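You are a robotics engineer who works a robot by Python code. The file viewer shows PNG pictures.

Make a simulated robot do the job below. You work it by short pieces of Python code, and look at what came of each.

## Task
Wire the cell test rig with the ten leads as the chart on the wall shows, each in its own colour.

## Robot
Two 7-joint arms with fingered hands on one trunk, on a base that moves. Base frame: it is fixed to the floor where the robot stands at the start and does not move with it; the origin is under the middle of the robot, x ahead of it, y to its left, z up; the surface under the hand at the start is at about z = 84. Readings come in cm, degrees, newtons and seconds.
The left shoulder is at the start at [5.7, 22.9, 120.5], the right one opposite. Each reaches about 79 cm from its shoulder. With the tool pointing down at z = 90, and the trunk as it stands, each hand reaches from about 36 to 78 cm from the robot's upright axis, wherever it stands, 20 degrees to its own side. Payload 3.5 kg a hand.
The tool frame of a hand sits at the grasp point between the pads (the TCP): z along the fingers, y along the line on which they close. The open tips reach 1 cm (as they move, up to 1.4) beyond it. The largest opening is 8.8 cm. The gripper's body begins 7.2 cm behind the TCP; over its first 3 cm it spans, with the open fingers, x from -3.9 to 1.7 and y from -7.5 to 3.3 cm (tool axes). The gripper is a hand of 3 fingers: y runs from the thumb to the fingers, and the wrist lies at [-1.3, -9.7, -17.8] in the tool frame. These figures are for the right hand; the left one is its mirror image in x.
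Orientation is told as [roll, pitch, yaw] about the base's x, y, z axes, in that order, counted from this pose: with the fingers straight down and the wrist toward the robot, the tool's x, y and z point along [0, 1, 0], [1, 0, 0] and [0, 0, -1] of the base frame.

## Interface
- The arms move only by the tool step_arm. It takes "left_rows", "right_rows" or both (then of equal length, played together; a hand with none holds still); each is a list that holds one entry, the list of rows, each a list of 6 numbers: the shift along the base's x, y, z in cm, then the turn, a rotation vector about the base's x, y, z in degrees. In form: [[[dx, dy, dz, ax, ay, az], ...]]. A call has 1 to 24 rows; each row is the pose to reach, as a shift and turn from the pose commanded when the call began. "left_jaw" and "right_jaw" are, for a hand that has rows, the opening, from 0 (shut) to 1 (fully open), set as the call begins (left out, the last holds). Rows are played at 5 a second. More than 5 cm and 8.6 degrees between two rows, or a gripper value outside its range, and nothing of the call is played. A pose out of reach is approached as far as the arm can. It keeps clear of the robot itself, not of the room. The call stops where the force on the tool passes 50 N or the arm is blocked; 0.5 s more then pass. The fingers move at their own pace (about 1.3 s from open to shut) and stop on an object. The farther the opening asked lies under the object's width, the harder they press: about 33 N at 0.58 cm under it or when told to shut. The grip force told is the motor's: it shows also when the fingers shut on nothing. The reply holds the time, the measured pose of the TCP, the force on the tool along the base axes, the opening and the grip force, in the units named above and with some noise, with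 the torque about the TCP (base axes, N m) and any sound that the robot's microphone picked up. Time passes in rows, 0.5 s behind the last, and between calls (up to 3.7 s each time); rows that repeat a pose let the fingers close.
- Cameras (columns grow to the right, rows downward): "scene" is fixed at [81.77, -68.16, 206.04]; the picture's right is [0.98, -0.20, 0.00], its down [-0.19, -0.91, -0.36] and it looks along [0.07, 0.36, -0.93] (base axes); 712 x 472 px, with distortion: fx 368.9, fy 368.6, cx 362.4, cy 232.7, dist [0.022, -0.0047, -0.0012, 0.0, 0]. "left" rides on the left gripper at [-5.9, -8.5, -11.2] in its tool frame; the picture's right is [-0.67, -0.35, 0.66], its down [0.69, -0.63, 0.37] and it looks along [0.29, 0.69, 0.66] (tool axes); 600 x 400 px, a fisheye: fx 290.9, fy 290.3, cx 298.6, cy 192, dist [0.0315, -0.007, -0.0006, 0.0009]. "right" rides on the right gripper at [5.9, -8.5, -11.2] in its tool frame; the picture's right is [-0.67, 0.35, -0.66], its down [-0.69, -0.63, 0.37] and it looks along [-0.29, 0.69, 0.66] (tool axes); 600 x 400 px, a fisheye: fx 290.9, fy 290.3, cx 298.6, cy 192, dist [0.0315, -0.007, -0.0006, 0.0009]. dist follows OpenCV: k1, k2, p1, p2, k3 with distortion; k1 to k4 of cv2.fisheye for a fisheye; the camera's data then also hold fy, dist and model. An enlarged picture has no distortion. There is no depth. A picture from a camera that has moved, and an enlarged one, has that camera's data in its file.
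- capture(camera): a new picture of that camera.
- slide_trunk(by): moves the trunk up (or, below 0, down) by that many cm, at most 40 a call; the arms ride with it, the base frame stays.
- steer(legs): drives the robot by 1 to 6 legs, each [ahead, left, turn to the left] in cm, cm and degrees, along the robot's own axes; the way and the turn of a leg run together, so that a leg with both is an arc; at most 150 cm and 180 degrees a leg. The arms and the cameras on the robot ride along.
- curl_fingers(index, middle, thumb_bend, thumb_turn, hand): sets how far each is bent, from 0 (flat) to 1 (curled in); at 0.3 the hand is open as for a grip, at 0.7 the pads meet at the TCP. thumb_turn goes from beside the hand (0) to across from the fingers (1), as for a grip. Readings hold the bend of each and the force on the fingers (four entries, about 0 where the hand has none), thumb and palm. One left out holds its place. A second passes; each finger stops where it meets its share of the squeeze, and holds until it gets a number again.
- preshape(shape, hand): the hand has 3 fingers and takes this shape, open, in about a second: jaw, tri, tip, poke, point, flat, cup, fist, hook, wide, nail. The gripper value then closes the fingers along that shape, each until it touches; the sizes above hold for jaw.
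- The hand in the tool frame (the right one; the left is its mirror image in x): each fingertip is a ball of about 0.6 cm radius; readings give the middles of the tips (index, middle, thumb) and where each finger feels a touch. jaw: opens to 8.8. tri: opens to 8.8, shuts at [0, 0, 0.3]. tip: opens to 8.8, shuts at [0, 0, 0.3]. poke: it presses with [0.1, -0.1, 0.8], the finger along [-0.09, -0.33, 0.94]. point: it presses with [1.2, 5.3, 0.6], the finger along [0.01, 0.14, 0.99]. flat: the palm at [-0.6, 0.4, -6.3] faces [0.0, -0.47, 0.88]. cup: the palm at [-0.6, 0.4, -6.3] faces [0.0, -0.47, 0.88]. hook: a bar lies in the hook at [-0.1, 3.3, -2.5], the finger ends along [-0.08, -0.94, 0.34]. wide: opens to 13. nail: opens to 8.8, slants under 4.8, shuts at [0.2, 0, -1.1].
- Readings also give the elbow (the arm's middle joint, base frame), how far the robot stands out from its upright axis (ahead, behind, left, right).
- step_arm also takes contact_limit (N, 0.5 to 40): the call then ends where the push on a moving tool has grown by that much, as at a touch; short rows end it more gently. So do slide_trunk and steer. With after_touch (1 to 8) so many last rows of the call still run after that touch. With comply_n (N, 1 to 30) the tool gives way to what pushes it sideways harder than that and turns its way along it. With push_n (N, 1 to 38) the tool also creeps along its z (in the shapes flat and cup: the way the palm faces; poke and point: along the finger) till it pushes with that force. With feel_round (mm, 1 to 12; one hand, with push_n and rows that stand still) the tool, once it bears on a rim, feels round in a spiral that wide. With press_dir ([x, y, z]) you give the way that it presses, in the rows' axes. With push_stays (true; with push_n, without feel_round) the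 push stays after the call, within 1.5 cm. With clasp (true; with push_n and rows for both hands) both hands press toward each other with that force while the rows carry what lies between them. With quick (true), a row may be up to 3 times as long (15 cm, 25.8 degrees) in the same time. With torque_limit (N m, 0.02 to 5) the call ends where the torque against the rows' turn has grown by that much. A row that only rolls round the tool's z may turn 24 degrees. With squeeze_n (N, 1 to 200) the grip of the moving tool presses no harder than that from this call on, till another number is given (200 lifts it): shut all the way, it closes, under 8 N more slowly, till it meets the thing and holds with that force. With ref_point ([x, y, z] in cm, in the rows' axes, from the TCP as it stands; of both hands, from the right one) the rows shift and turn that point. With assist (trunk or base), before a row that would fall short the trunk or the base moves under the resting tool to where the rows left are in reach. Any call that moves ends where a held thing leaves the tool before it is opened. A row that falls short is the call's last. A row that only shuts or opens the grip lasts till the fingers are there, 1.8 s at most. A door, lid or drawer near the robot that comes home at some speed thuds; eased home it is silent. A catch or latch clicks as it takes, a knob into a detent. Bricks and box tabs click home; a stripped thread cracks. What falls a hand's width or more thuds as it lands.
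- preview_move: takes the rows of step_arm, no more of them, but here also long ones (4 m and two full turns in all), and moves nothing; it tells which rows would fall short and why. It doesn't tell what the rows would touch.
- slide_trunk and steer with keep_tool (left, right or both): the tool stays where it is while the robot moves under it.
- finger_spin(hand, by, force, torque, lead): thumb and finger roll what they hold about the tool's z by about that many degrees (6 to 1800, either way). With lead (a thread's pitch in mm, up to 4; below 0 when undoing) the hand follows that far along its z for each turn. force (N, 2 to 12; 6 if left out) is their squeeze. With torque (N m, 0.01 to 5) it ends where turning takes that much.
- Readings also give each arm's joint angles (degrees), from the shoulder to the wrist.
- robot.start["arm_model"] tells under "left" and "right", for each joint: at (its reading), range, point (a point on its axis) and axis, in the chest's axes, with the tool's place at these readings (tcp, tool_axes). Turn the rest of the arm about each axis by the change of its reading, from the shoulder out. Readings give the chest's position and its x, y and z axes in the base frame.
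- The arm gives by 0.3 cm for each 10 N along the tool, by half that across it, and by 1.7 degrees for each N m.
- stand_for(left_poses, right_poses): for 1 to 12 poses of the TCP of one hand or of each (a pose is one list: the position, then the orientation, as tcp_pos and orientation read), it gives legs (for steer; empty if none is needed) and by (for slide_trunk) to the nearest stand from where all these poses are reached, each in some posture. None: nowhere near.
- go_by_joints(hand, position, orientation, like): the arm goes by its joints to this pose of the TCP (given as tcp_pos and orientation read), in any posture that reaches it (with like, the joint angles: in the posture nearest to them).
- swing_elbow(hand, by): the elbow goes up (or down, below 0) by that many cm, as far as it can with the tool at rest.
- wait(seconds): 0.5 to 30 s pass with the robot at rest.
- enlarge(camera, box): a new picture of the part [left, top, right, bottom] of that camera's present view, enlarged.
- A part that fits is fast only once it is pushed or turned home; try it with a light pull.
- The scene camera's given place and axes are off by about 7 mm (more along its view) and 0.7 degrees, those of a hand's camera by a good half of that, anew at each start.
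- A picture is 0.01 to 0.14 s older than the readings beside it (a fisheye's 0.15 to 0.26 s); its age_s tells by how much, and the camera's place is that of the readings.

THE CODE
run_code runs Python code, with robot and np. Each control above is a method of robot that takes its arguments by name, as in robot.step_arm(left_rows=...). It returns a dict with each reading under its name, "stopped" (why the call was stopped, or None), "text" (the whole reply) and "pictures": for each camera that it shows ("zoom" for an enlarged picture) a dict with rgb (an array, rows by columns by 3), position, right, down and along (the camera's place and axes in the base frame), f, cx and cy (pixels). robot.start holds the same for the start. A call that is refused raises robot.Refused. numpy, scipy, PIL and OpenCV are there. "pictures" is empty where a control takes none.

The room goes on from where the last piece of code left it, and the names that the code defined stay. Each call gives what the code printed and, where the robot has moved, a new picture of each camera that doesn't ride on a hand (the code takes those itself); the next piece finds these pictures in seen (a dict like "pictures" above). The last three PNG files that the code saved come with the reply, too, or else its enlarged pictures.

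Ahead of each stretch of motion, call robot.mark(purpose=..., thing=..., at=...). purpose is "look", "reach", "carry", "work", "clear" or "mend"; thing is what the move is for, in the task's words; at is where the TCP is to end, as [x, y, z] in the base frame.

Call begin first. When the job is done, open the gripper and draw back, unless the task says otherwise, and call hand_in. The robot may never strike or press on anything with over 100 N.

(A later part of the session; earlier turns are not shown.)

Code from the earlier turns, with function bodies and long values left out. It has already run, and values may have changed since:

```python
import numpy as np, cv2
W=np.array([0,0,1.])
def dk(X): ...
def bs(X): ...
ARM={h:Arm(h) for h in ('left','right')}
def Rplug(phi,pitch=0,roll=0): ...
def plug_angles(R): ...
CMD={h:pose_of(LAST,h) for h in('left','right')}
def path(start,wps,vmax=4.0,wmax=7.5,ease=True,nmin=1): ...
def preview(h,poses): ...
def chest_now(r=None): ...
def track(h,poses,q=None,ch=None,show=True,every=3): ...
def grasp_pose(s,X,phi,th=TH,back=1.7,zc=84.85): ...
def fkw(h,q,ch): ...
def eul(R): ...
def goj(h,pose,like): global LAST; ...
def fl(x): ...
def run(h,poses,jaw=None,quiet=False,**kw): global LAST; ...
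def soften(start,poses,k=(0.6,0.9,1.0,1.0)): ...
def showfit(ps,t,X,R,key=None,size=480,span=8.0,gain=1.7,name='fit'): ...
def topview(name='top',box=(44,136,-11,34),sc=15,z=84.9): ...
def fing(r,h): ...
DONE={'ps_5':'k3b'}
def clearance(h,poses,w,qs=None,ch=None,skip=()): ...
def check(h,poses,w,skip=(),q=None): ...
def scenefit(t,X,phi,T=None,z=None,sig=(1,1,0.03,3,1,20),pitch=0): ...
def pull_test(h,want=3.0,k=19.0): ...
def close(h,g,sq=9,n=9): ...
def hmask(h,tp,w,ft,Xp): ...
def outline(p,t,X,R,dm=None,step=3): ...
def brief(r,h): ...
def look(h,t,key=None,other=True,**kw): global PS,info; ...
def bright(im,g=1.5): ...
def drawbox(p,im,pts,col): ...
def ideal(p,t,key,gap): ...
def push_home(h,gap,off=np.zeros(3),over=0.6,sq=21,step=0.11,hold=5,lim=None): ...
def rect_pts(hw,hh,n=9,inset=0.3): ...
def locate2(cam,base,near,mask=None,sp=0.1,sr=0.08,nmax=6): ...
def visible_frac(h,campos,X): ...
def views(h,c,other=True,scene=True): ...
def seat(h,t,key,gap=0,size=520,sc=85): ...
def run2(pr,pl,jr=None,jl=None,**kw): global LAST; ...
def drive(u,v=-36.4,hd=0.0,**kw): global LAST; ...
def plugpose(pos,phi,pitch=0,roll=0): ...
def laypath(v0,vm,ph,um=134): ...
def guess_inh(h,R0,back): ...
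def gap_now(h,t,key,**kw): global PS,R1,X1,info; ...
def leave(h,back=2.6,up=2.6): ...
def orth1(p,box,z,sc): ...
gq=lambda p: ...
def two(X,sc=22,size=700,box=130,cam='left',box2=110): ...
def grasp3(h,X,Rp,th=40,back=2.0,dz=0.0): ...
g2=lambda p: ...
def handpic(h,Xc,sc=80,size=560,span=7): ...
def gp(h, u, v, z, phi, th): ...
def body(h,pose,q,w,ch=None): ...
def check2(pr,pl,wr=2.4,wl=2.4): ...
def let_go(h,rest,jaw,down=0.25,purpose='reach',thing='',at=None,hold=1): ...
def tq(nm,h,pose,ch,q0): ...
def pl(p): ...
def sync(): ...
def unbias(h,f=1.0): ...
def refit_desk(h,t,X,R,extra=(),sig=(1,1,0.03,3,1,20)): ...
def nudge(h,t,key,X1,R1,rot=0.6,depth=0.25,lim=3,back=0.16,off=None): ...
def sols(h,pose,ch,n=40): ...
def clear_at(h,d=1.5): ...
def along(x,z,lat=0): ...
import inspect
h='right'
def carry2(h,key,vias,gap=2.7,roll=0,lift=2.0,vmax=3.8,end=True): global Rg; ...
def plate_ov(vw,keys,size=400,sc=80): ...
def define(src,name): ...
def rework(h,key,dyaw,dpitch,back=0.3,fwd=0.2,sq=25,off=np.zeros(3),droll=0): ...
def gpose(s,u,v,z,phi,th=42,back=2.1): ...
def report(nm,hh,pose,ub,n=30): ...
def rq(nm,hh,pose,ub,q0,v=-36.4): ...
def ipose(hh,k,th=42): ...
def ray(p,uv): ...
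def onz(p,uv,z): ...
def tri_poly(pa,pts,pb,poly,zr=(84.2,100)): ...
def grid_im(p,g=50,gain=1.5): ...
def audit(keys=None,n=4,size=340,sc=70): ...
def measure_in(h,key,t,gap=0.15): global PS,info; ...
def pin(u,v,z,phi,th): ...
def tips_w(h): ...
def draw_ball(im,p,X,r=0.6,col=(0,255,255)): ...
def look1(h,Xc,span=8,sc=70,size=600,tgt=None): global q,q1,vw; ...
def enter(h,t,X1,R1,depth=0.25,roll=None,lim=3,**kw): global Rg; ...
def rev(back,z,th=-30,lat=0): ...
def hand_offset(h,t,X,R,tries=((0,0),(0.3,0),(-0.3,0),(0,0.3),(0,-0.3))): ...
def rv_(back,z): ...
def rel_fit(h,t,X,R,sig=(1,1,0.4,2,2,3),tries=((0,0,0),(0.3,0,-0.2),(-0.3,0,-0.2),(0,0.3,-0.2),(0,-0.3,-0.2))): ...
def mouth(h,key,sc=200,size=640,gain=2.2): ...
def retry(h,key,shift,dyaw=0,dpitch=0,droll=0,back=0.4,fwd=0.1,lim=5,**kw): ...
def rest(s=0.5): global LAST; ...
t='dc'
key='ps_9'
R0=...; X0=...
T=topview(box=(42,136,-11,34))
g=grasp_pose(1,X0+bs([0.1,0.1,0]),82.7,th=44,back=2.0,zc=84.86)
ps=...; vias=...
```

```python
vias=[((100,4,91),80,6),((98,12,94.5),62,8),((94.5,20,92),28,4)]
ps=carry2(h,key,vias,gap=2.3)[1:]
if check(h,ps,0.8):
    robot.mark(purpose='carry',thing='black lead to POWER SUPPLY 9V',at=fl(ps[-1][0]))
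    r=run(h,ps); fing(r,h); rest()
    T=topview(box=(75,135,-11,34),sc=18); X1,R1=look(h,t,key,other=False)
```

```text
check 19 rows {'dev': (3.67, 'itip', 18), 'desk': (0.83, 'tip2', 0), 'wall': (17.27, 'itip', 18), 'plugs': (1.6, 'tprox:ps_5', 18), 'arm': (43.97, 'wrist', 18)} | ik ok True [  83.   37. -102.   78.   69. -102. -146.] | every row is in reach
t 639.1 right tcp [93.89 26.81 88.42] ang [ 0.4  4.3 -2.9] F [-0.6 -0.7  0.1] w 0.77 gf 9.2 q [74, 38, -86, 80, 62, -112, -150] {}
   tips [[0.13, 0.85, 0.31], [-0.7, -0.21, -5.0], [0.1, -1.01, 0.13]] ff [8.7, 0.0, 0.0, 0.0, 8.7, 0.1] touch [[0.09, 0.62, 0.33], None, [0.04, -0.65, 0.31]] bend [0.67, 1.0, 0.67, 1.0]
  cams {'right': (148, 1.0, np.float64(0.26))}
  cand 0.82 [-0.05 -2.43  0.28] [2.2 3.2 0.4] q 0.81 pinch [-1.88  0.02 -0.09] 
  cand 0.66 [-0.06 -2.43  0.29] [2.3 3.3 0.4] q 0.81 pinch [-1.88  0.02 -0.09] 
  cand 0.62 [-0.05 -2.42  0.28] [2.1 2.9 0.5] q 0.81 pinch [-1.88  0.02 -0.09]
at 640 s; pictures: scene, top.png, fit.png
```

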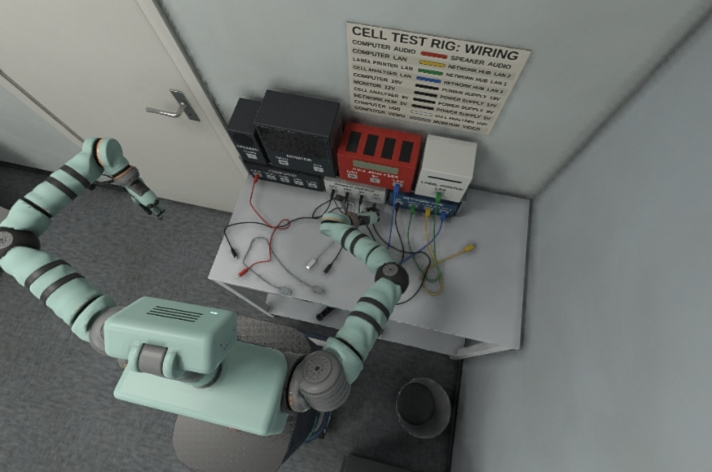

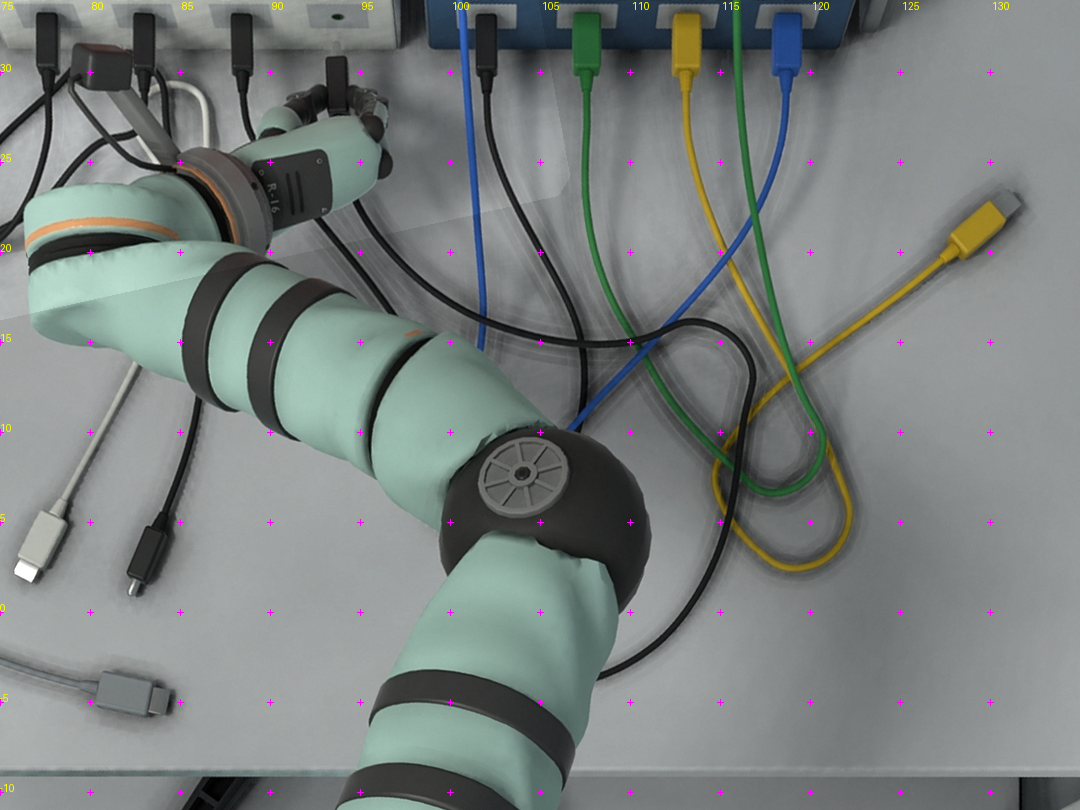

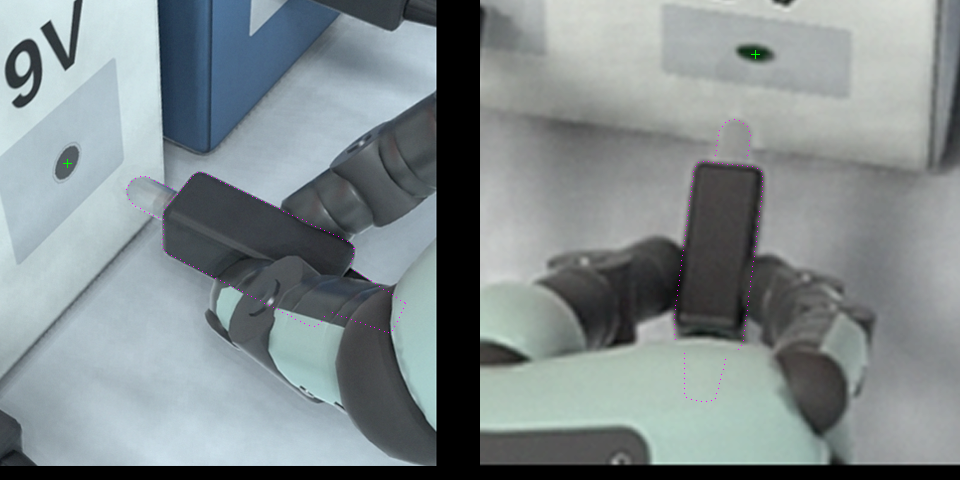

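```python
r=enter(h,t,X1,R1,depth=0.28)
gp_=gap_now(h,t,key); print(gp_); clear_at(h,1.2)
```

```text
t 642.3 right tcp [93.95 28.61 88.11] ang [-1.8  1.4 -3. ] F [ 0.2 -2.3 -0.8] w 0.91 gf 9.1 q [75, 35, -85, 71, 64, -109, -156] {}
  !! stopped/off stopped in row 11 (right hand): the force on the tool changed by as much as was asked; the commanded pose now lies on the row's line, as far along as the tool got 0.15 0.3
   tips [[0.13, 0.85, 0.31], [-0.7, -0.21, -5.0], [0.06, -0.94, 0.19]] ff [8.9, 0.0, 0.1, 0.1, 8.5, 0.0] touch [[0.06, 0.73, 0.28], None, [-0.06, -0.45, 0.21]] bend [0.67, 1.0, 0.66, 1.0]
  cams {'right': (150, 0.9, np.float64(0.2))}
  cand 0.79 [ 0.01 -0.74 -0.01] [1.7 1.7 1.1] q 0.71 pinch [-1.85  0.16 -0.16] 
  cand 0.65 [ 0.01 -0.75  0.  ] [2.2 2.6 1. ] q 0.74 pinch [-1.84  0.17 -0.15] 
  tip offset [-0.03  0.2   0.05]
0.7480616659609439
  clear [('ttip', np.float64(0.77)), ('itip', np.float64(0.81)), ('tip2', np.float64(1.33)), ('idip', np.float64(1.35))] (0.7, 'tmcp:ps_5', 0)
at 642 s; pictures: scene, fit.png
```

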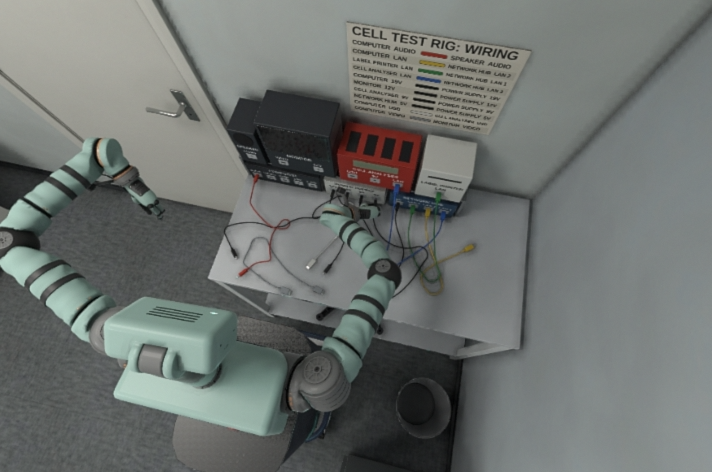

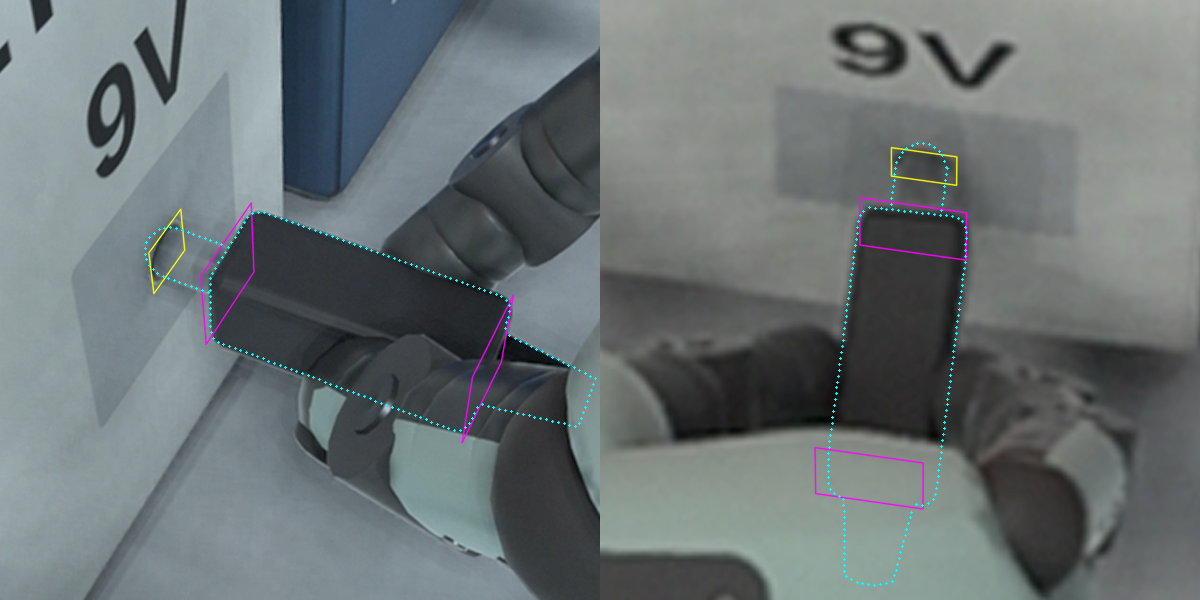

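```python
r=push_home(h,0.75,off=bs([-0.08,0,0.06]),over=0.58,sq=21,hold=4)
if r.get('heard'): r=pull_test(h,want=1.8,k=18)
seat(h,t,key); T=topview(box=(65,125,-11,34),sc=18)
```

```text
t 646.2 right tcp [93.8  29.47 88.33] ang [-1.8  1.4 -3.2] F [  1.4 -11.3  -0.6] w 0.68 gf 21.4 q [76, 33, -85, 67, 64, -107, -158] {'heard': 'snap'}
   tips [[0.13, 0.85, 0.31], [-0.7, -0.21, -5.0], [-0.06, -0.78, 0.2]] ff [21.0, 0.0, 0.0, 0.0, 20.6, 0.1] touch [[0.02, 0.72, 0.27], None, [-0.11, -0.4, 0.26]] bend [0.66, 1.0, 0.67, 1.0]
   mean [  0.36 -11.22  -0.49]
t 647.5 right tcp [93.77 29.17 88.14] ang [-1.7  1.4 -3.2] F [-0.1  1.7  0.5] w 0.68 gf 21.4 q [75, 34, -85, 69, 64, -108, -157] {}
   pull 0.72 [-0.08  2.02 -0.14]
  cam 155 0.99 [ 0.01 -0.15  0.08  0.01  0.04  0.05]
at 648 s; pictures: scene, fit.png, top.png
```

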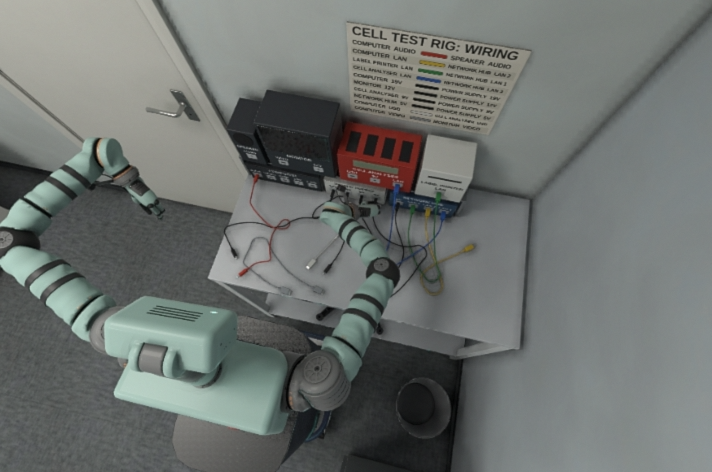

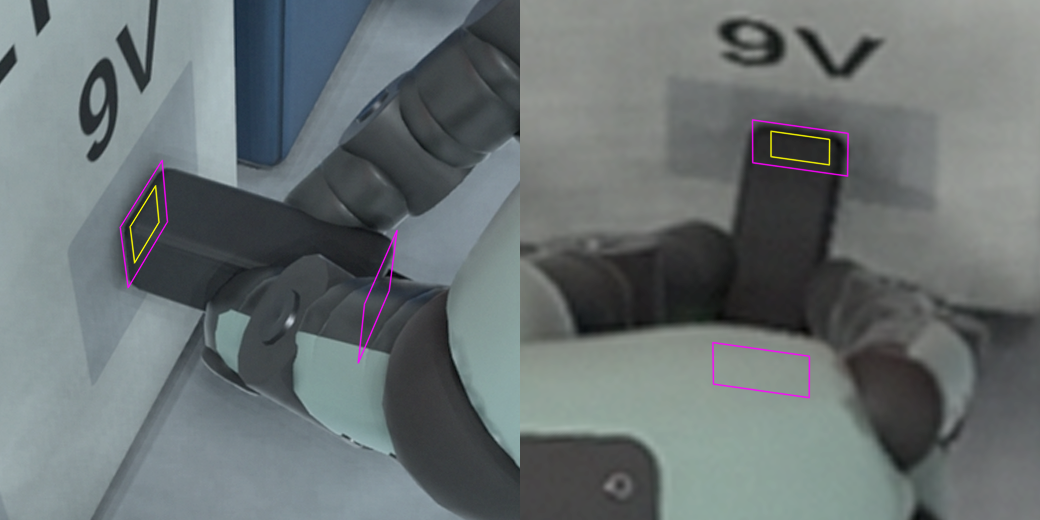

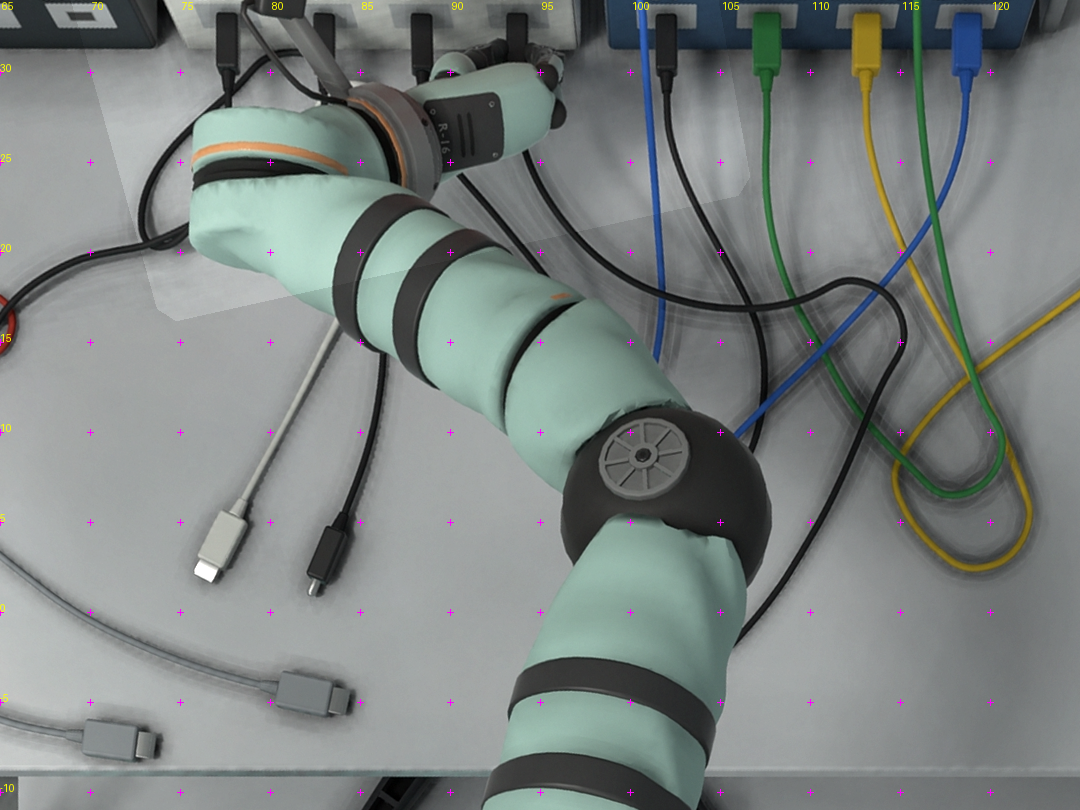

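```python
DONE['ps_9']='k4a'; t='usb'; key='ca_usb'
X0,R0,p1=scenefit(t,bs([76.8,2.8,0]),157); phi0=plug_angles(R0)[0]
g=grasp_pose(1,X0,phi0,th=45,back=2.0,zc=84.85); hov=(g[0]+W*2.2,g[1])
lv=leave(h)
ps=lv+path(lv[-1],[gp(h,90,16,97,-35,38),gp(h,84,6,96,-95,34),gp(h,80,4,93,-155,40),hov],ease=False); ps=soften(CMD[h],ps,k=(0.7,1,1))
tr=track(h,ps,every=4); print(check(h,ps,2.5,skip=('ps_9',)))
INH=(g[1].T@(X0-g[0]),g[1].T@R0); c0=CMD[h]; CMD[h]=g
pc_=carry2(h,key,[((79,3,91),175,0),((84,4,97),225,3),((87,9,100),280,3),((87,19,101),335,2)],gap=2.4); CMD[h]=c0
tr2=track(h,pc_,q=tr[-1][0],every=4); print(clearance(h,pc_,1.2,[x[0] for x in tr2]))
showfit([p1],t,X0,R0)
```

```text
scene fit [76.68  2.85 84.65] [152.9   0.1  -2.4] 0.77
0 True [  77.   33.  -87.   68.   65. -106. -157.] elb [102.  -2. 112.] wr [ 83.  17. 100.]
4 True [  83.   41.  -93.   85.   77. -115. -145.] elb [104.  -2. 116.] wr [ 83.  13. 104.]
8 True [ 103.   33. -108.   88.  129. -132. -105.] elb [ 98.  -0. 125.] wr [ 76.  11. 110.]
12 True [ 110.   24. -117.   78.  161. -129.  -88.] elb [ 92.  -0. 127.] wr [ 72.  13. 111.]
13 False [  98.   31.  -97.   79.  161. -148.  -63.] elb [ 97.   0. 122.] wr [ 74.  14. 112.]
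14 False [  96.   33.  -93.   77.  161. -148.  -58.] elb [ 98.   0. 121.] wr [ 75.  15. 113.]
15 False [  92.   34.  -88.   76.  161. -148.  -51.] elb [ 99.  -0. 120.] wr [ 77.  16. 113.]
16 False [  88.   35.  -82.   75.  161. -148.  -45.] elb [101.  -0. 118.] wr [ 79.  17. 113.]
17 False [  85.   36.  -77.   73.  161. -148.  -39.] elb [101.  -1. 117.] wr [ 80.  18. 113.]
18 False [  81.   35.  -72.   71.  161. -148.  -33.] elb [102.  -1. 115.] wr [ 82.  19. 112.]
19 False [  77.   34.  -66.   69.  161. -148.  -26.] elb [102.  -1. 113.] wr [ 83.  20. 111.]
20 False [  73.   33.  -61.   67.  161. -148.  -20.] elb [102.  -2. 111.] wr [ 84.  20. 110.]
21 False [  70.   32.  -56.   66.  161. -148.  -13.] elb [102.  -2. 110.] wr [ 84.  20. 108.]
22 False [  67.   30.  -52.   65.  161. -148.   -7.] elb [102.  -3. 108.] wr [ 84.  20. 107.]
23 False [  64.   28.  -47.   65.  161. -148.    0.] elb [101.  -3. 107.] wr [ 85.  20. 107.]
24 False [  62.   27.  -43.   65.  161. -148.    6.] elb [101.  -4. 105.] wr [ 85.  20. 106.]
25 False [  61.   26.  -42.   67.  161. -145.   10.] elb [101.  -4. 105.] wr [ 84.  19. 106.]
28 True [  54.   30.  -40.   73.  148. -121.    8.] elb [104.  -7. 103.] wr [ 88.  18. 103.]
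32 True [ 39.  31. -30.  83. 126. -98.  13.] elb [106. -12.  98.] wr [92. 13. 99.]
34 True [ 38.  31. -29.  84. 124. -97.  14.] elb [106. -13.  97.] wr [92. 12. 99.]
  check 35 rows {'dev': (1.34, 'ttip', 1), 'desk': (2.91, 'tip2', 34), 'wall': (14.94, 'ttip', 1), 'plugs': (0.55, 'tmcp:ps_5', 1), 'arm': (31.0, 'wrist', 13)} | ik ok False [ 38.  31. -29.  84. 124. -97.  14.] | right hand would fall short: row 10, 11, 12, 13, 14, 15, 16, 17, 18, 19, 20, 21, 22, 23, 24 (row 10: joint 5 at its end (1 is at the shoulder); short by 1.0 cm and 4.0 degrees; another posture of the arm reaches the last pose; with assist the robot looks for a
False
0 True [ 37.  29. -29.  81. 123. -96.  11.] elb [106. -13.  97.] wr [92. 12. 97.]
4 True [  43.   30.  -31.   80.  131. -104.   14.] elb [106. -11.  99.] wr [ 91.  14. 100.]
8 True [  63.   30.  -48.   64.  161. -131.   11.] elb [102.  -4. 106.] wr [ 87.  20. 105.]
9 False [  65.   31.  -51.   61.  161. -131.    6.] elb [102.  -3. 107.] wr [ 87.  21. 105.]
10 False [  68.   32.  -56.   59.  161. -131.   -0.] elb [102.  -3. 109.] wr [ 88.  22. 106.]
11 False [  71.   33.  -61.   58.  161. -131.   -7.] elb [102.  -2. 110.] wr [ 88.  22. 106.]
12 False [  74.   34.  -67.   58.  161. -131.  -13.] elb [102.  -2. 112.] wr [ 88.  22. 107.]
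13 False [  78.   35.  -73.   58.  161. -131.  -20.] elb [102.  -1. 114.] wr [ 87.  23. 108.]
14 False [  83.   36.  -79.   59.  161. -131.  -26.] elb [102.  -1. 116.] wr [ 87.  23. 110.]
15 False [  88.   37.  -85.   61.  161. -131.  -32.] elb [102.  -1. 118.] wr [ 86.  22. 112.]
16 False [  93.   37.  -91.   62.  161. -132.  -39.] elb [101.  -0. 120.] wr [ 84.  22. 113.]
17 False [  98.   36.  -97.   65.  161. -132.  -44.] elb [ 99.  -0. 122.] wr [ 82.  21. 115.]
18 False [ 102.   34. -101.   67.  161. -132.  -50.] elb [ 98.  -0. 124.] wr [ 79.  20. 116.]
19 False [ 106.   31. -105.   70.  161. -133.  -55.] elb [ 96.  -0. 126.] wr [ 76.  18. 116.]
20 False [ 114.   27. -118.   71.  161. -126.  -70.] elb [ 93.  -1. 129.] wr [ 75.  17. 116.]
21 False [ 116.   24. -121.   74.  161. -126.  -75.] elb [ 91.  -1. 129.] wr [ 73.  16. 115.]
22 False [ 118.   21. -123.   76.  161. -126.  -79.] elb [ 90.  -1. 130.] wr [ 71.  14. 114.]
23 False [ 123.   16. -131.   80.  161. -117.  -93.] elb [ 86.  -3. 132.] wr [ 70.  12. 113.]
24 True [ 121.   17. -127.   81.  158. -123.  -91.] elb [ 87.  -2. 131.] wr [ 69.  10. 113.]
28 True [ 113.   29. -113.   93.  124. -124. -106.] elb [ 94.  -1. 129.] wr [ 72.   8. 113.]
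32 True [ 100.   36.  -99.   85.   91. -114. -140.] elb [ 99.  -0. 124.] wr [ 76.  13. 113.]
34 True [  99.   36.  -98.   85.   90. -114. -142.] elb [100.  -0. 123.] wr [ 77.  13. 113.]
{'dev': (3.73, 'itip', 33), 'desk': (0.71, 'tip2', 0), 'wall': (17.33, 'itip', 33), 'plugs': (8.87, 'wrist:ca_lan', 6), 'arm': (27.12, 'wrist', 23)}
at 648 s; pictures: scene, fit.png
```

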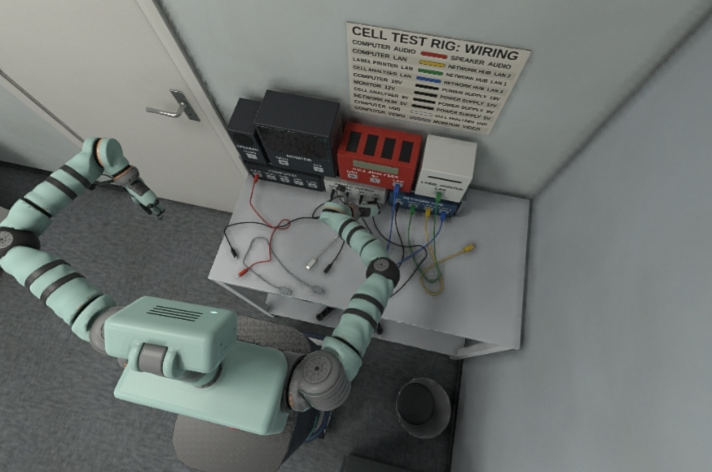

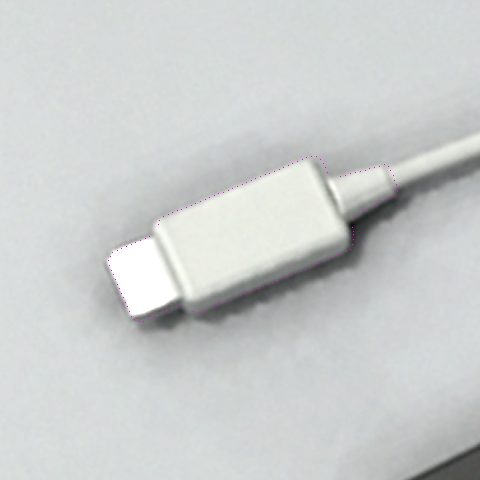

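```python
ch=chest_now(); A=ARM[h]
def ikq(pose,q0): return A.ik(ch[1].T@(pose[0]-ch[0]),ch[1].T@pose[1],np.array(q0,float),it=150)
def jscore(h,qa,qb,w=2.5,n=16):
    qs=[qa*(1-f)+qb*f for f in np.linspace(0,1,n)]; ps=[fkw(h,q,ch)[:2] for q in qs]; res=clearance(h,ps,w,qs); P=dk([p[0] for p in ps]); a,b=P[0],P[-1]; tt=np.clip((P-a)@(b-a)/max(1e-6,(b-a)@(b-a)),0,1)
    return res,np.linalg.norm(P-a-tt[:,None]*(b-a),axis=1).max(),min(a[2],b[2])-P[:,2].min(),P,np.linalg.norm(np.diff(P,axis=0),axis=1).sum()
out=[]
for st in [(92,15,100,10,40),(92,12,102,30,42),(90,10,104,0,40),(94,12,100,45,45)]:
    ps=lv+path(lv[-1],[gp(h,*st)],ease=False); tr=track(h,ps,show=False); qa=tr[-1][0]
    if not all(x[1] for x in tr): print(st,'no'); continue
    for dz in(6,12):
        e=(g[0]+W*dz,g[1])
        for q0 in([75,57,-98,91,-34,42,125],[45,48,-50,90,-85,70,140],[95,55,-125,92,-5,35,100]):
            qb,ok=ikq(e,q0)
            if ok:
                res,dv,sk,P,ln=jscore(h,qa,qb); print(st,dz,qa.round(0),qb.round(0),{k:v[0] for k,v in res.items()},round(dv,1),round(sk,1),round(ln))
```

```text
(92, 15, 100, 10, 40) 6 [  95.   58.  -97.  123.   88. -123. -134.] [ 81.  54. -98.  90. -35.  51. 125.] {'dev': 7.3, 'desk': 6.56, 'wall': 20.9, 'plugs': 7.2, 'arm': 38.59} 13.5 0.0 38
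(92, 15, 100, 10, 40) 6 [  95.   58.  -97.  123.   88. -123. -134.] [ 51.  46. -52.  90. -85.  75. 144.] {'dev': 6.77, 'desk': 6.71, 'wall': 20.37, 'plugs': 11.15, 'arm': 31.89} 19.9 0.0 50
(92, 15, 100, 10, 40) 6 [  95.   58.  -97.  123.   88. -123. -134.] [  97.   49. -122.   90.   -3.   49.  103.] {'dev': 9.34, 'desk': 4.58, 'wall': 22.94, 'plugs': 5.87, 'arm': 38.59} 11.4 1.7 34
(92, 15, 100, 10, 40) 12 [  95.   58.  -97.  123.   88. -123. -134.] [ 88.  58. -98.  96. -34.  53. 130.] {'dev': 7.46, 'desk': 12.22, 'wall': 21.06, 'plugs': 10.04, 'arm': 36.84} 13.5 0.0 37
(92, 15, 100, 10, 40) 12 [  95.   58.  -97.  123.   88. -123. -134.] [ 55.  50. -49.  95. -84.  78. 150.] {'dev': 7.34, 'desk': 12.71, 'wall': 20.94, 'plugs': 11.8, 'arm': 30.16} 19.7 0.0 50
(92, 15, 100, 10, 40) 12 [  95.   58.  -97.  123.   88. -123. -134.] [ 106.   53. -124.   95.   -3.   51.  107.] {'dev': 9.28, 'desk': 9.49, 'wall': 22.88, 'plugs': 7.6, 'arm': 38.59} 11.3 2.9 33
(92, 12, 102, 30, 42) 6 [  94.   73.  -98.  138.   65. -104. -156.] [ 81.  54. -98.  90. -35.  51. 125.] {'dev': 9.9, 'desk': 6.52, 'wall': 23.5, 'plugs': 10.29, 'arm': 39.43} 12.4 0.0 36
(92, 12, 102, 30, 42) 6 [  94.   73.  -98.  138.   65. -104. -156.] [ 51.  46. -52.  90. -85.  75. 144.] {'dev': 10.59, 'desk': 6.71, 'wall': 24.19, 'plugs': 11.15, 'arm': 32.74} 18.6 0.0 47
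(92, 12, 102, 30, 42) 6 [  94.   73.  -98.  138.   65. -104. -156.] [  97.   49. -122.   90.   -3.   49.  103.] {'dev': 11.69, 'desk': 4.91, 'wall': 25.29, 'plugs': 9.13, 'arm': 39.94} 10.2 1.4 32
(92, 12, 102, 30, 42) 12 [  94.   73.  -98.  138.   65. -104. -156.] [ 88.  58. -98.  96. -34.  53. 130.] {'dev': 10.3, 'desk': 12.1, 'wall': 23.9, 'plugs': 12.71, 'arm': 37.61} 12.3 0.0 34
(92, 12, 102, 30, 42) 12 [  94.   73.  -98.  138.   65. -104. -156.] [ 55.  50. -49.  95. -84.  78. 150.] {'dev': 11.26, 'desk': 12.71, 'wall': 24.86, 'plugs': 12.71, 'arm': 31.19} 18.2 0.0 46
(92, 12, 102, 30, 42) 12 [  94.   73.  -98.  138.   65. -104. -156.] [ 106.   53. -124.   95.   -3.   51.  107.] {'dev': 11.87, 'desk': 9.79, 'wall': 25.47, 'plugs': 11.13, 'arm': 39.32} 10.1 2.4 30
(90, 10, 104, 0, 40) 6 [ 113.   51. -107.  128.  113. -129. -111.] [ 81.  54. -98.  90. -35.  51. 125.] {'dev': 10.19, 'desk': 6.71, 'wall': 23.78, 'plugs': 9.7, 'arm': 32.62} 14.7 0.0 39
(90, 10, 104, 0, 40) 6 [ 113.   51. -107.  128.  113. -129. -111.] [ 51.  46. -52.  90. -85.  75. 144.] {'dev': 10.59, 'desk': 6.71, 'wall': 24.19, 'plugs': 11.15, 'arm': 26.93} 22.3 0.0 54
(90, 10, 104, 0, 40) 6 [ 113.   51. -107.  128.  113. -129. -111.] [  97.   49. -122.   90.   -3.   49.  103.] {'dev': 12.11, 'desk': 5.84, 'wall': 25.71, 'plugs': 8.43, 'arm': 32.62} 12.0 0.5 35
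(90, 10, 104, 0, 40) 12 [ 113.   51. -107.  128.  113. -129. -111.] [ 88.  58. -98.  96. -34.  53. 130.] {'dev': 10.52, 'desk': 12.71, 'wall': 24.1, 'plugs': 12.28, 'arm': 32.62} 14.4 0.0 38
(90, 10, 104, 0, 40) 12 [ 113.   51. -107.  128.  113. -129. -111.] [ 55.  50. -49.  95. -84.  78. 150.] {'dev': 11.39, 'desk': 12.71, 'wall': 24.99, 'plugs': 12.71, 'arm': 25.73} 21.1 0.0 53
(90, 10, 104, 0, 40) 12 [ 113.   51. -107.  128.  113. -129. -111.] [ 106.   53. -124.   95.   -3.   51.  107.] {'dev': 12.18, 'desk': 10.9, 'wall': 25.78, 'plugs': 10.22, 'arm': 32.62} 12.1 1.4 33
(94, 12, 100, 45, 45) 6 [ 102.   82. -119.  137.   34.  -72. -168.] [ 81.  54. -98.  90. -35.  51. 125.] {'dev': 11.91, 'desk': 5.71, 'wall': 25.49, 'plugs': 10.31, 'arm': 41.53} 9.7 0.4 31
(94, 12, 100, 45, 45) 6 [ 102.   82. -119.  137.   34.  -72. -168.] [ 51.  46. -52.  90. -85.  75. 144.] {'dev': 13.54, 'desk': 6.71, 'wall': 25.49, 'plugs': 11.15, 'arm': 36.08} 14.5 0.0 39
(94, 12, 100, 45, 45) 6 [ 102.   82. -119.  137.   34.  -72. -168.] [  97.   49. -122.   90.   -3.   49.  103.] {'dev': 13.03, 'desk': 4.31, 'wall': 25.49, 'plugs': 9.88, 'arm': 41.57} 8.4 2.1 29
(94, 12, 100, 45, 45) 12 [ 102.   82. -119.  137.   34.  -72. -168.] [ 88.  58. -98.  96. -34.  53. 130.] {'dev': 12.26, 'desk': 10.89, 'wall': 25.49, 'plugs': 12.21, 'arm': 39.55} 9.7 1.2 30
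(94, 12, 100, 45, 45) 12 [ 102.   82. -119.  137.   34.  -72. -168.] [ 55.  50. -49.  95. -84.  78. 150.] {'dev': 14.01, 'desk': 12.55, 'wall': 25.49, 'plugs': 12.71, 'arm': 34.46} 13.4 0.0 38
(94, 12, 100, 45, 45) 12 [ 102.   82. -119.  137.   34.  -72. -168.] [ 106.   53. -124.   95.   -3.   51.  107.] {'dev': 13.22, 'desk': 9.11, 'wall': 25.49, 'plugs': 11.7, 'arm': 39.55} 8.1 3.4 28
at 648 s; pictures: none, as the robot has not moved
```

```python
HANG={'blue':[(100.7,27.4,100.6),(101,24,98.5),(101.5,19,93.5),(102,14,89),(102.3,9,85.7)],'green':[(114.3,27.4,100.6),(114.8,24,98.5),(116.5,18,93),(119,12,88),(120,8,85.5)]}
def cordpts():
    return np.concatenate([np.array(p[i])+(np.array(p[i+1])-np.array(p[i]))*np.linspace(0,1,5)[:,None] for p in HANG.values() for i in range(len(p)-1)])
src=inspect.getsource(clearance).replace("        upd('arm',","        upd('cords',np.linalg.norm(C[:,None]-CP[None],axis=2).min(1)-rad-0.25,nm,i)\n        upd('arm',").replace("res={}","res={}; CP=cordpts()",1)
define(src,'clearance')
ps=lv+path(lv[-1],[gp(h,91,15,100,10,40)],ease=False); ps=soften(CMD[h],ps,k=(0.8,1))
e=(g[0]+W*5,g[1]); qb,ok=ikq(e,[81,54,-98,90,-35,51,125]); qa=track(h,ps,show=False)[-1][0]
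res,dv,sk,P,ln=jscore(h,qa,qb); print(res,dv,sk); print(P[::2].round(0))
if check(h,ps,2.2,skip=('ps_9',)) and res['cords'][0]>1:
    robot.mark(purpose='clear',thing='black plug in POWER SUPPLY 9V',at=fl(ps[-1][0]))
    r=run(h,ps[:5],jaw=2.0); r=run(h,ps[5:],jaw=2.5)
    qa=np.array(r[h+'_joint angles']); res,dv,sk,P,ln=jscore(h,qa,qb); print(res,dv,sk)
    if min(v[0] for v in res.values())>1 and dv<19:
        robot.mark(purpose='reach',thing='white lead, parked plug',at=fl(g[0]))
        r=goj(h,e,qb); X0,R0,p1=refit_desk(h,t,X0,R0); look1(h,X0-R0[:,0]*1.5,span=10,sc=55)
```

```text
{'dev': (7.34, 'ttip', 7), 'desk': (5.62, 'tip2', 14), 'wall': (20.94, 'ttip', 7), 'plugs': (6.63, 'itip:ps_12', 8), 'cords': (8.71, 'wrist', 15), 'arm': (37.83, 'wrist', 0)} 13.40868354363465 0.0
[[ 91.  15. 100.]
 [ 89.  19. 100.]
 [ 86.  21.  99.]
 [ 83.  23.  98.]
 [ 79.  22.  96.]
 [ 76.  19.  94.]
 [ 74.  14.  92.]
 [ 76.   8.  90.]]
  check 10 rows {'dev': (1.34, 'ttip', 0), 'desk': (3.72, 'tip2', 0), 'wall': (14.94, 'ttip', 0), 'plugs': (0.57, 'tmcp:ps_5', 0), 'cords': (3.99, 'imcp', 4), 'arm': (37.83, 'wrist', 9)} | ik ok True [  97.   56.  -99.  123.   89. -123. -132.] | every row is in reach
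t 650.0 right tcp [93.9  25.35 92.23] ang [-1.8  1.4 -3.1] F [-0.1 -0.4  0.6] w 2.13 gf 0.0 q [76, 42, -82, 86, 73, -122, -147] {}
t 651.4 right tcp [ 91.08  14.87 100.21] ang [10.2  0.2  0.1] F [ 0.  -0.8  0.4] w 2.58 gf 0.0 q [82, 56, -81, 123, 92, -138, -132] {}
{'dev': (7.12, 'itip', 7), 'desk': (5.59, 'tip2', 14), 'wall': (20.72, 'itip', 7), 'plugs': (6.27, 'itip:ps_12', 8), 'cords': (8.71, 'wrist', 15), 'arm': (37.62, 'fore', 0)} 13.847156394117771 0.0
t 655.3 right tcp [77.63  4.85 90.08] ang [153.    4.9   0.2] F [-0.5  0.2  0.2] w 2.58 gf 0.1 q [81, 53, -99, 89, -34, 50, 124] {}
  scene fit [76.68  2.86 84.65] [152.5   0.2  -3.9] 0.71
at 655 s; pictures: scene, fit.png
```

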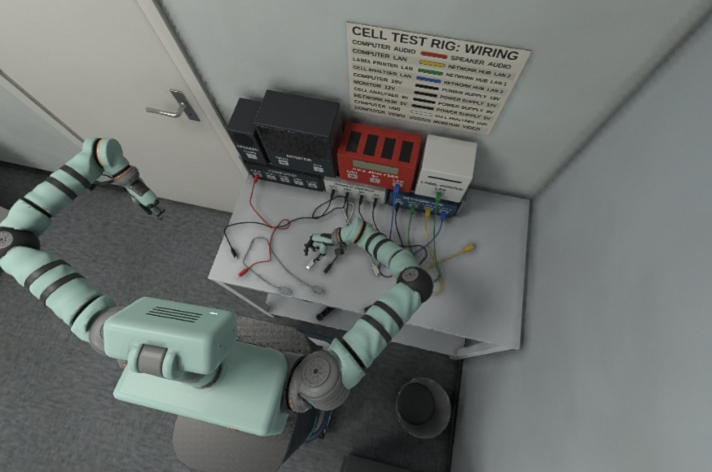

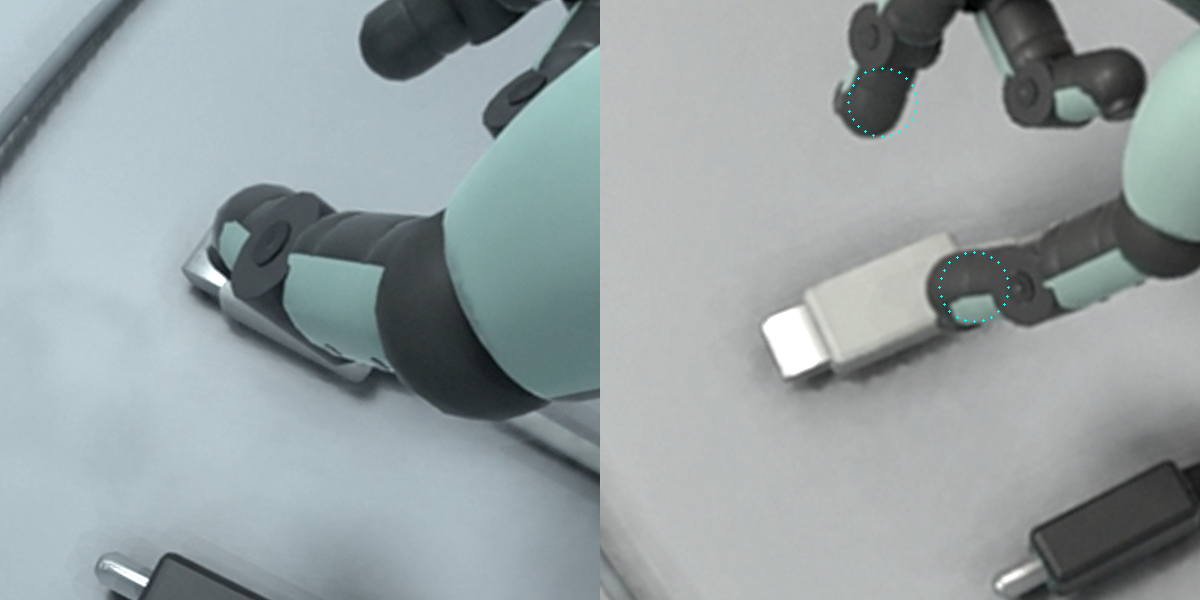

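```python
phi0=152.7; unbias(h,0.7)
def G(z): return grasp_pose(1,X0,phi0,th=46,back=2.15,zc=z)
ps=path(CMD[h],[G(86.5)],vmax=2.0,ease=False)+[G(85.6),G(85.15),G(85.0)]
r=run(h,ps,jaw=2.4,quiet=True)
r=run(h,[G(z) for z in(84.9,84.8,84.7,84.6,84.52)],contact_limit=1.5); fing(r,h)
Xh,Rh=rel_fit(h,t,X0,R0,sig=(1,1,0.1,3,3,3))
```

```text
t 658.1 right tcp [77.86  4.96 85.05] ang [152.7   6.    0.2] F [-0.   0.8  2.2] w 2.21 gf 0.1 q [74, 48, -98, 81, -33, 52, 118] {}
  !! stopped/off stopped in row 5 (right hand): the force on the tool changed by as much as was asked; the commanded pose now lies on the row's line, as far along as the tool got 0.35 0.2
   tips [[-0.02, 1.82, 0.31], [-0.6, -0.32, -3.94], [0.02, -1.81, 0.26]] ff [0.9, 0.0, 0.0, 0.0, 1.2, 0.0] touch [[-0.49, 1.9, 0.89], None, [-0.35, -2.05, 0.97]] bend [0.58, 0.93, 0.61, 1.0]
  plug [76.84  2.96 84.4 ] [152.3  -1.4  -2.4] q 0.78 tips in plug frame [[-2.03, -1.86, 0.29], [-2.07, 1.76, 0.52]]
at 658 s; pictures: scene, off.png
```

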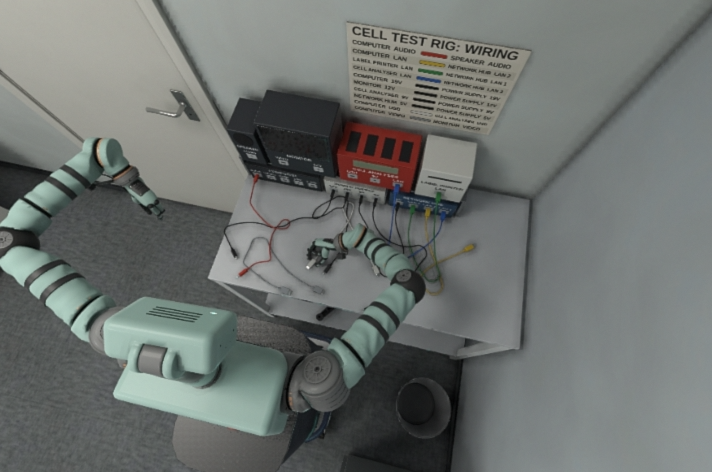

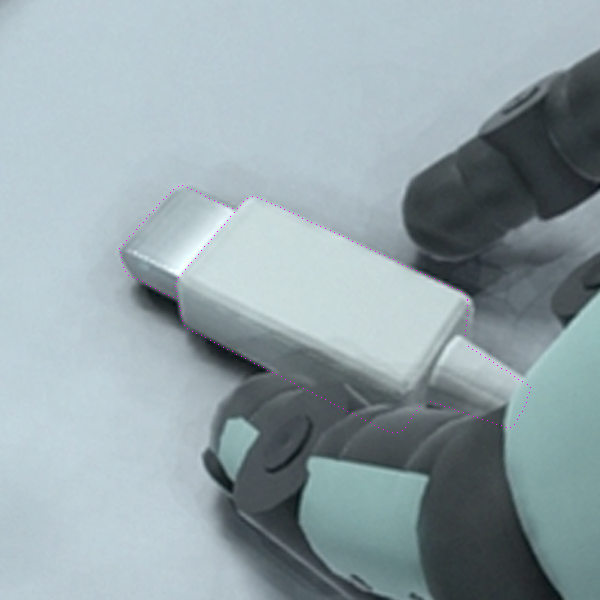

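```python
c=CMD[h]; g=(c[0]-W*0.05,c[1])
r=close(h,g,sq=7.5,n=8); ft=np.array(r[h+'_fingertips']); print('tipdist',np.linalg.norm(ft[0]-ft[2]))
Xh,Rh=rel_fit(h,t,Xh,Rh,sig=(1,1,0.1,3,3,5))
```

```text
t 660.2 right tcp [77.9   4.9  84.99] ang [152.7   6.    0.3] F [0.3 0.3 2.2] w 1.22 gf 6.7 q [74, 48, -98, 81, -33, 52, 118] {}
   tips [[-0.02, 1.26, 0.34], [-0.67, -0.29, -4.86], [0.02, -1.26, 0.22]] ff [6.8, 0.1, 0.0, 0.1, 8.3, 0.0] touch [[-0.02, 0.93, 0.26], None, [-0.03, -0.92, 0.39]] bend [0.64, 1.0, 0.65, 1.0]
tipdist 2.5231726060656254
  plug [76.68  2.96 84.41] [153.   -2.1  -1. ] q 0.68 tips in plug frame [[-2.07, -1.06, 0.22], [-2.12, 1.46, 0.39]]
at 660 s; pictures: scene, off.png
```

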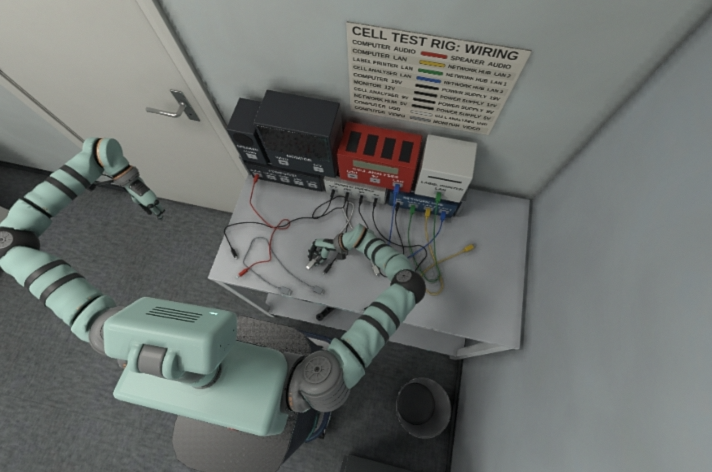

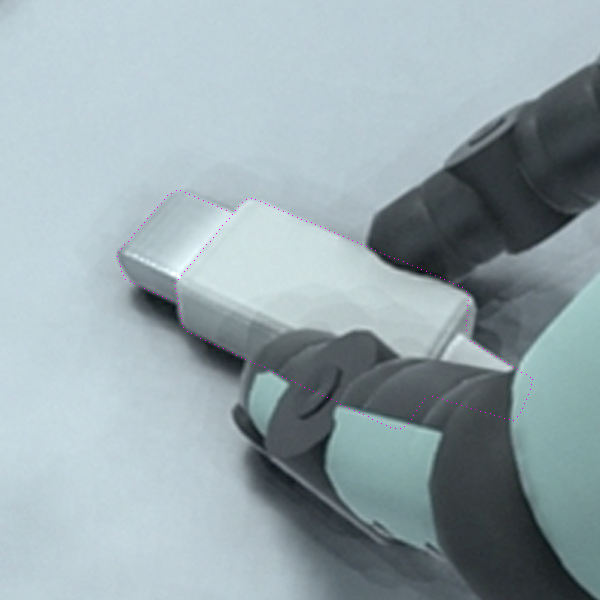

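```python
INH=(CMD[h][1].T@(Xh-CMD[h][0]),CMD[h][1].T@Rplug(153))
ps=carry2(h,key,[((79,3.5,90),175,0),((85,5.5,95),225,3),((89,9.5,99),280,3),((87.5,19,101),335,2)],gap=2.4)[1:]
if check(h,ps,1.2):
    robot.mark(purpose='carry',thing='white lead to CELL ANALYSER USB',at=fl(ps[-1][0]))
    r=run(h,ps); fing(r,h); rest()
    T=topview(box=(60,120,-11,34),sc=18); X1,R1=look(h,t,key,other=False,pit=(-4,0,4,8,12,16))
```

```text
check 34 rows {'dev': (2.37, 'wrist', 11), 'desk': (0.74, 'tip2', 0), 'wall': (15.97, 'wrist', 11), 'plugs': (7.66, 'wrist:ca_lan', 5), 'cords': (5.97, 'wrist', 0), 'arm': (27.71, 'wrist', 23)} | ik ok True [ 117.   27. -127.   83. -135.   90.  -16.] | every row is in reach
t 664.2 right tcp [85.67  8.38 97.93] ang [-103.5    9.    -0.2] F [ 0.2 -0.  -0.6] w 1.2 gf 3.8 q [107, 12, -133, 48, -95, 154, 1] {}
t 667.9 right tcp [ 85.32  26.71 101.39] ang [-0.1  6.1 -0.3] F [-1.1 -0.8 -0.2] w 1.13 gf 3.1 q [120, 25, -130, 84, -131, 88, -13] {}
   tips [[-0.02, 1.22, 0.41], [-0.69, -0.25, -4.76], [0.09, -1.24, 0.35]] ff [3.2, 0.0, 0.0, 0.0, 3.1, 0.1] touch [[0.02, 0.85, 0.4], None, [0.18, -0.81, 0.29]] bend [0.63, 0.99, 0.66, 1.0]
  cams {'right': (173, 1.0, np.float64(0.39))}
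  cand 0.46 [-0.27 -2.48  0.8 ] [-0.1 15.7  5.2] q 0.6 pinch [-1.99 -0.11  0.1 ] 
  cand 0.43 [-0.26 -2.48  0.79] [-0.3 15.2  4.7] q 0.61 pinch [-1.99 -0.11  0.09] 
  cand 0.42 [-0.26 -2.48  0.8 ] [-0.4 17.   4.8] q 0.62 pinch [-1.98 -0.11  0.14]
at 668 s; pictures: scene, top.png, fit.png
```

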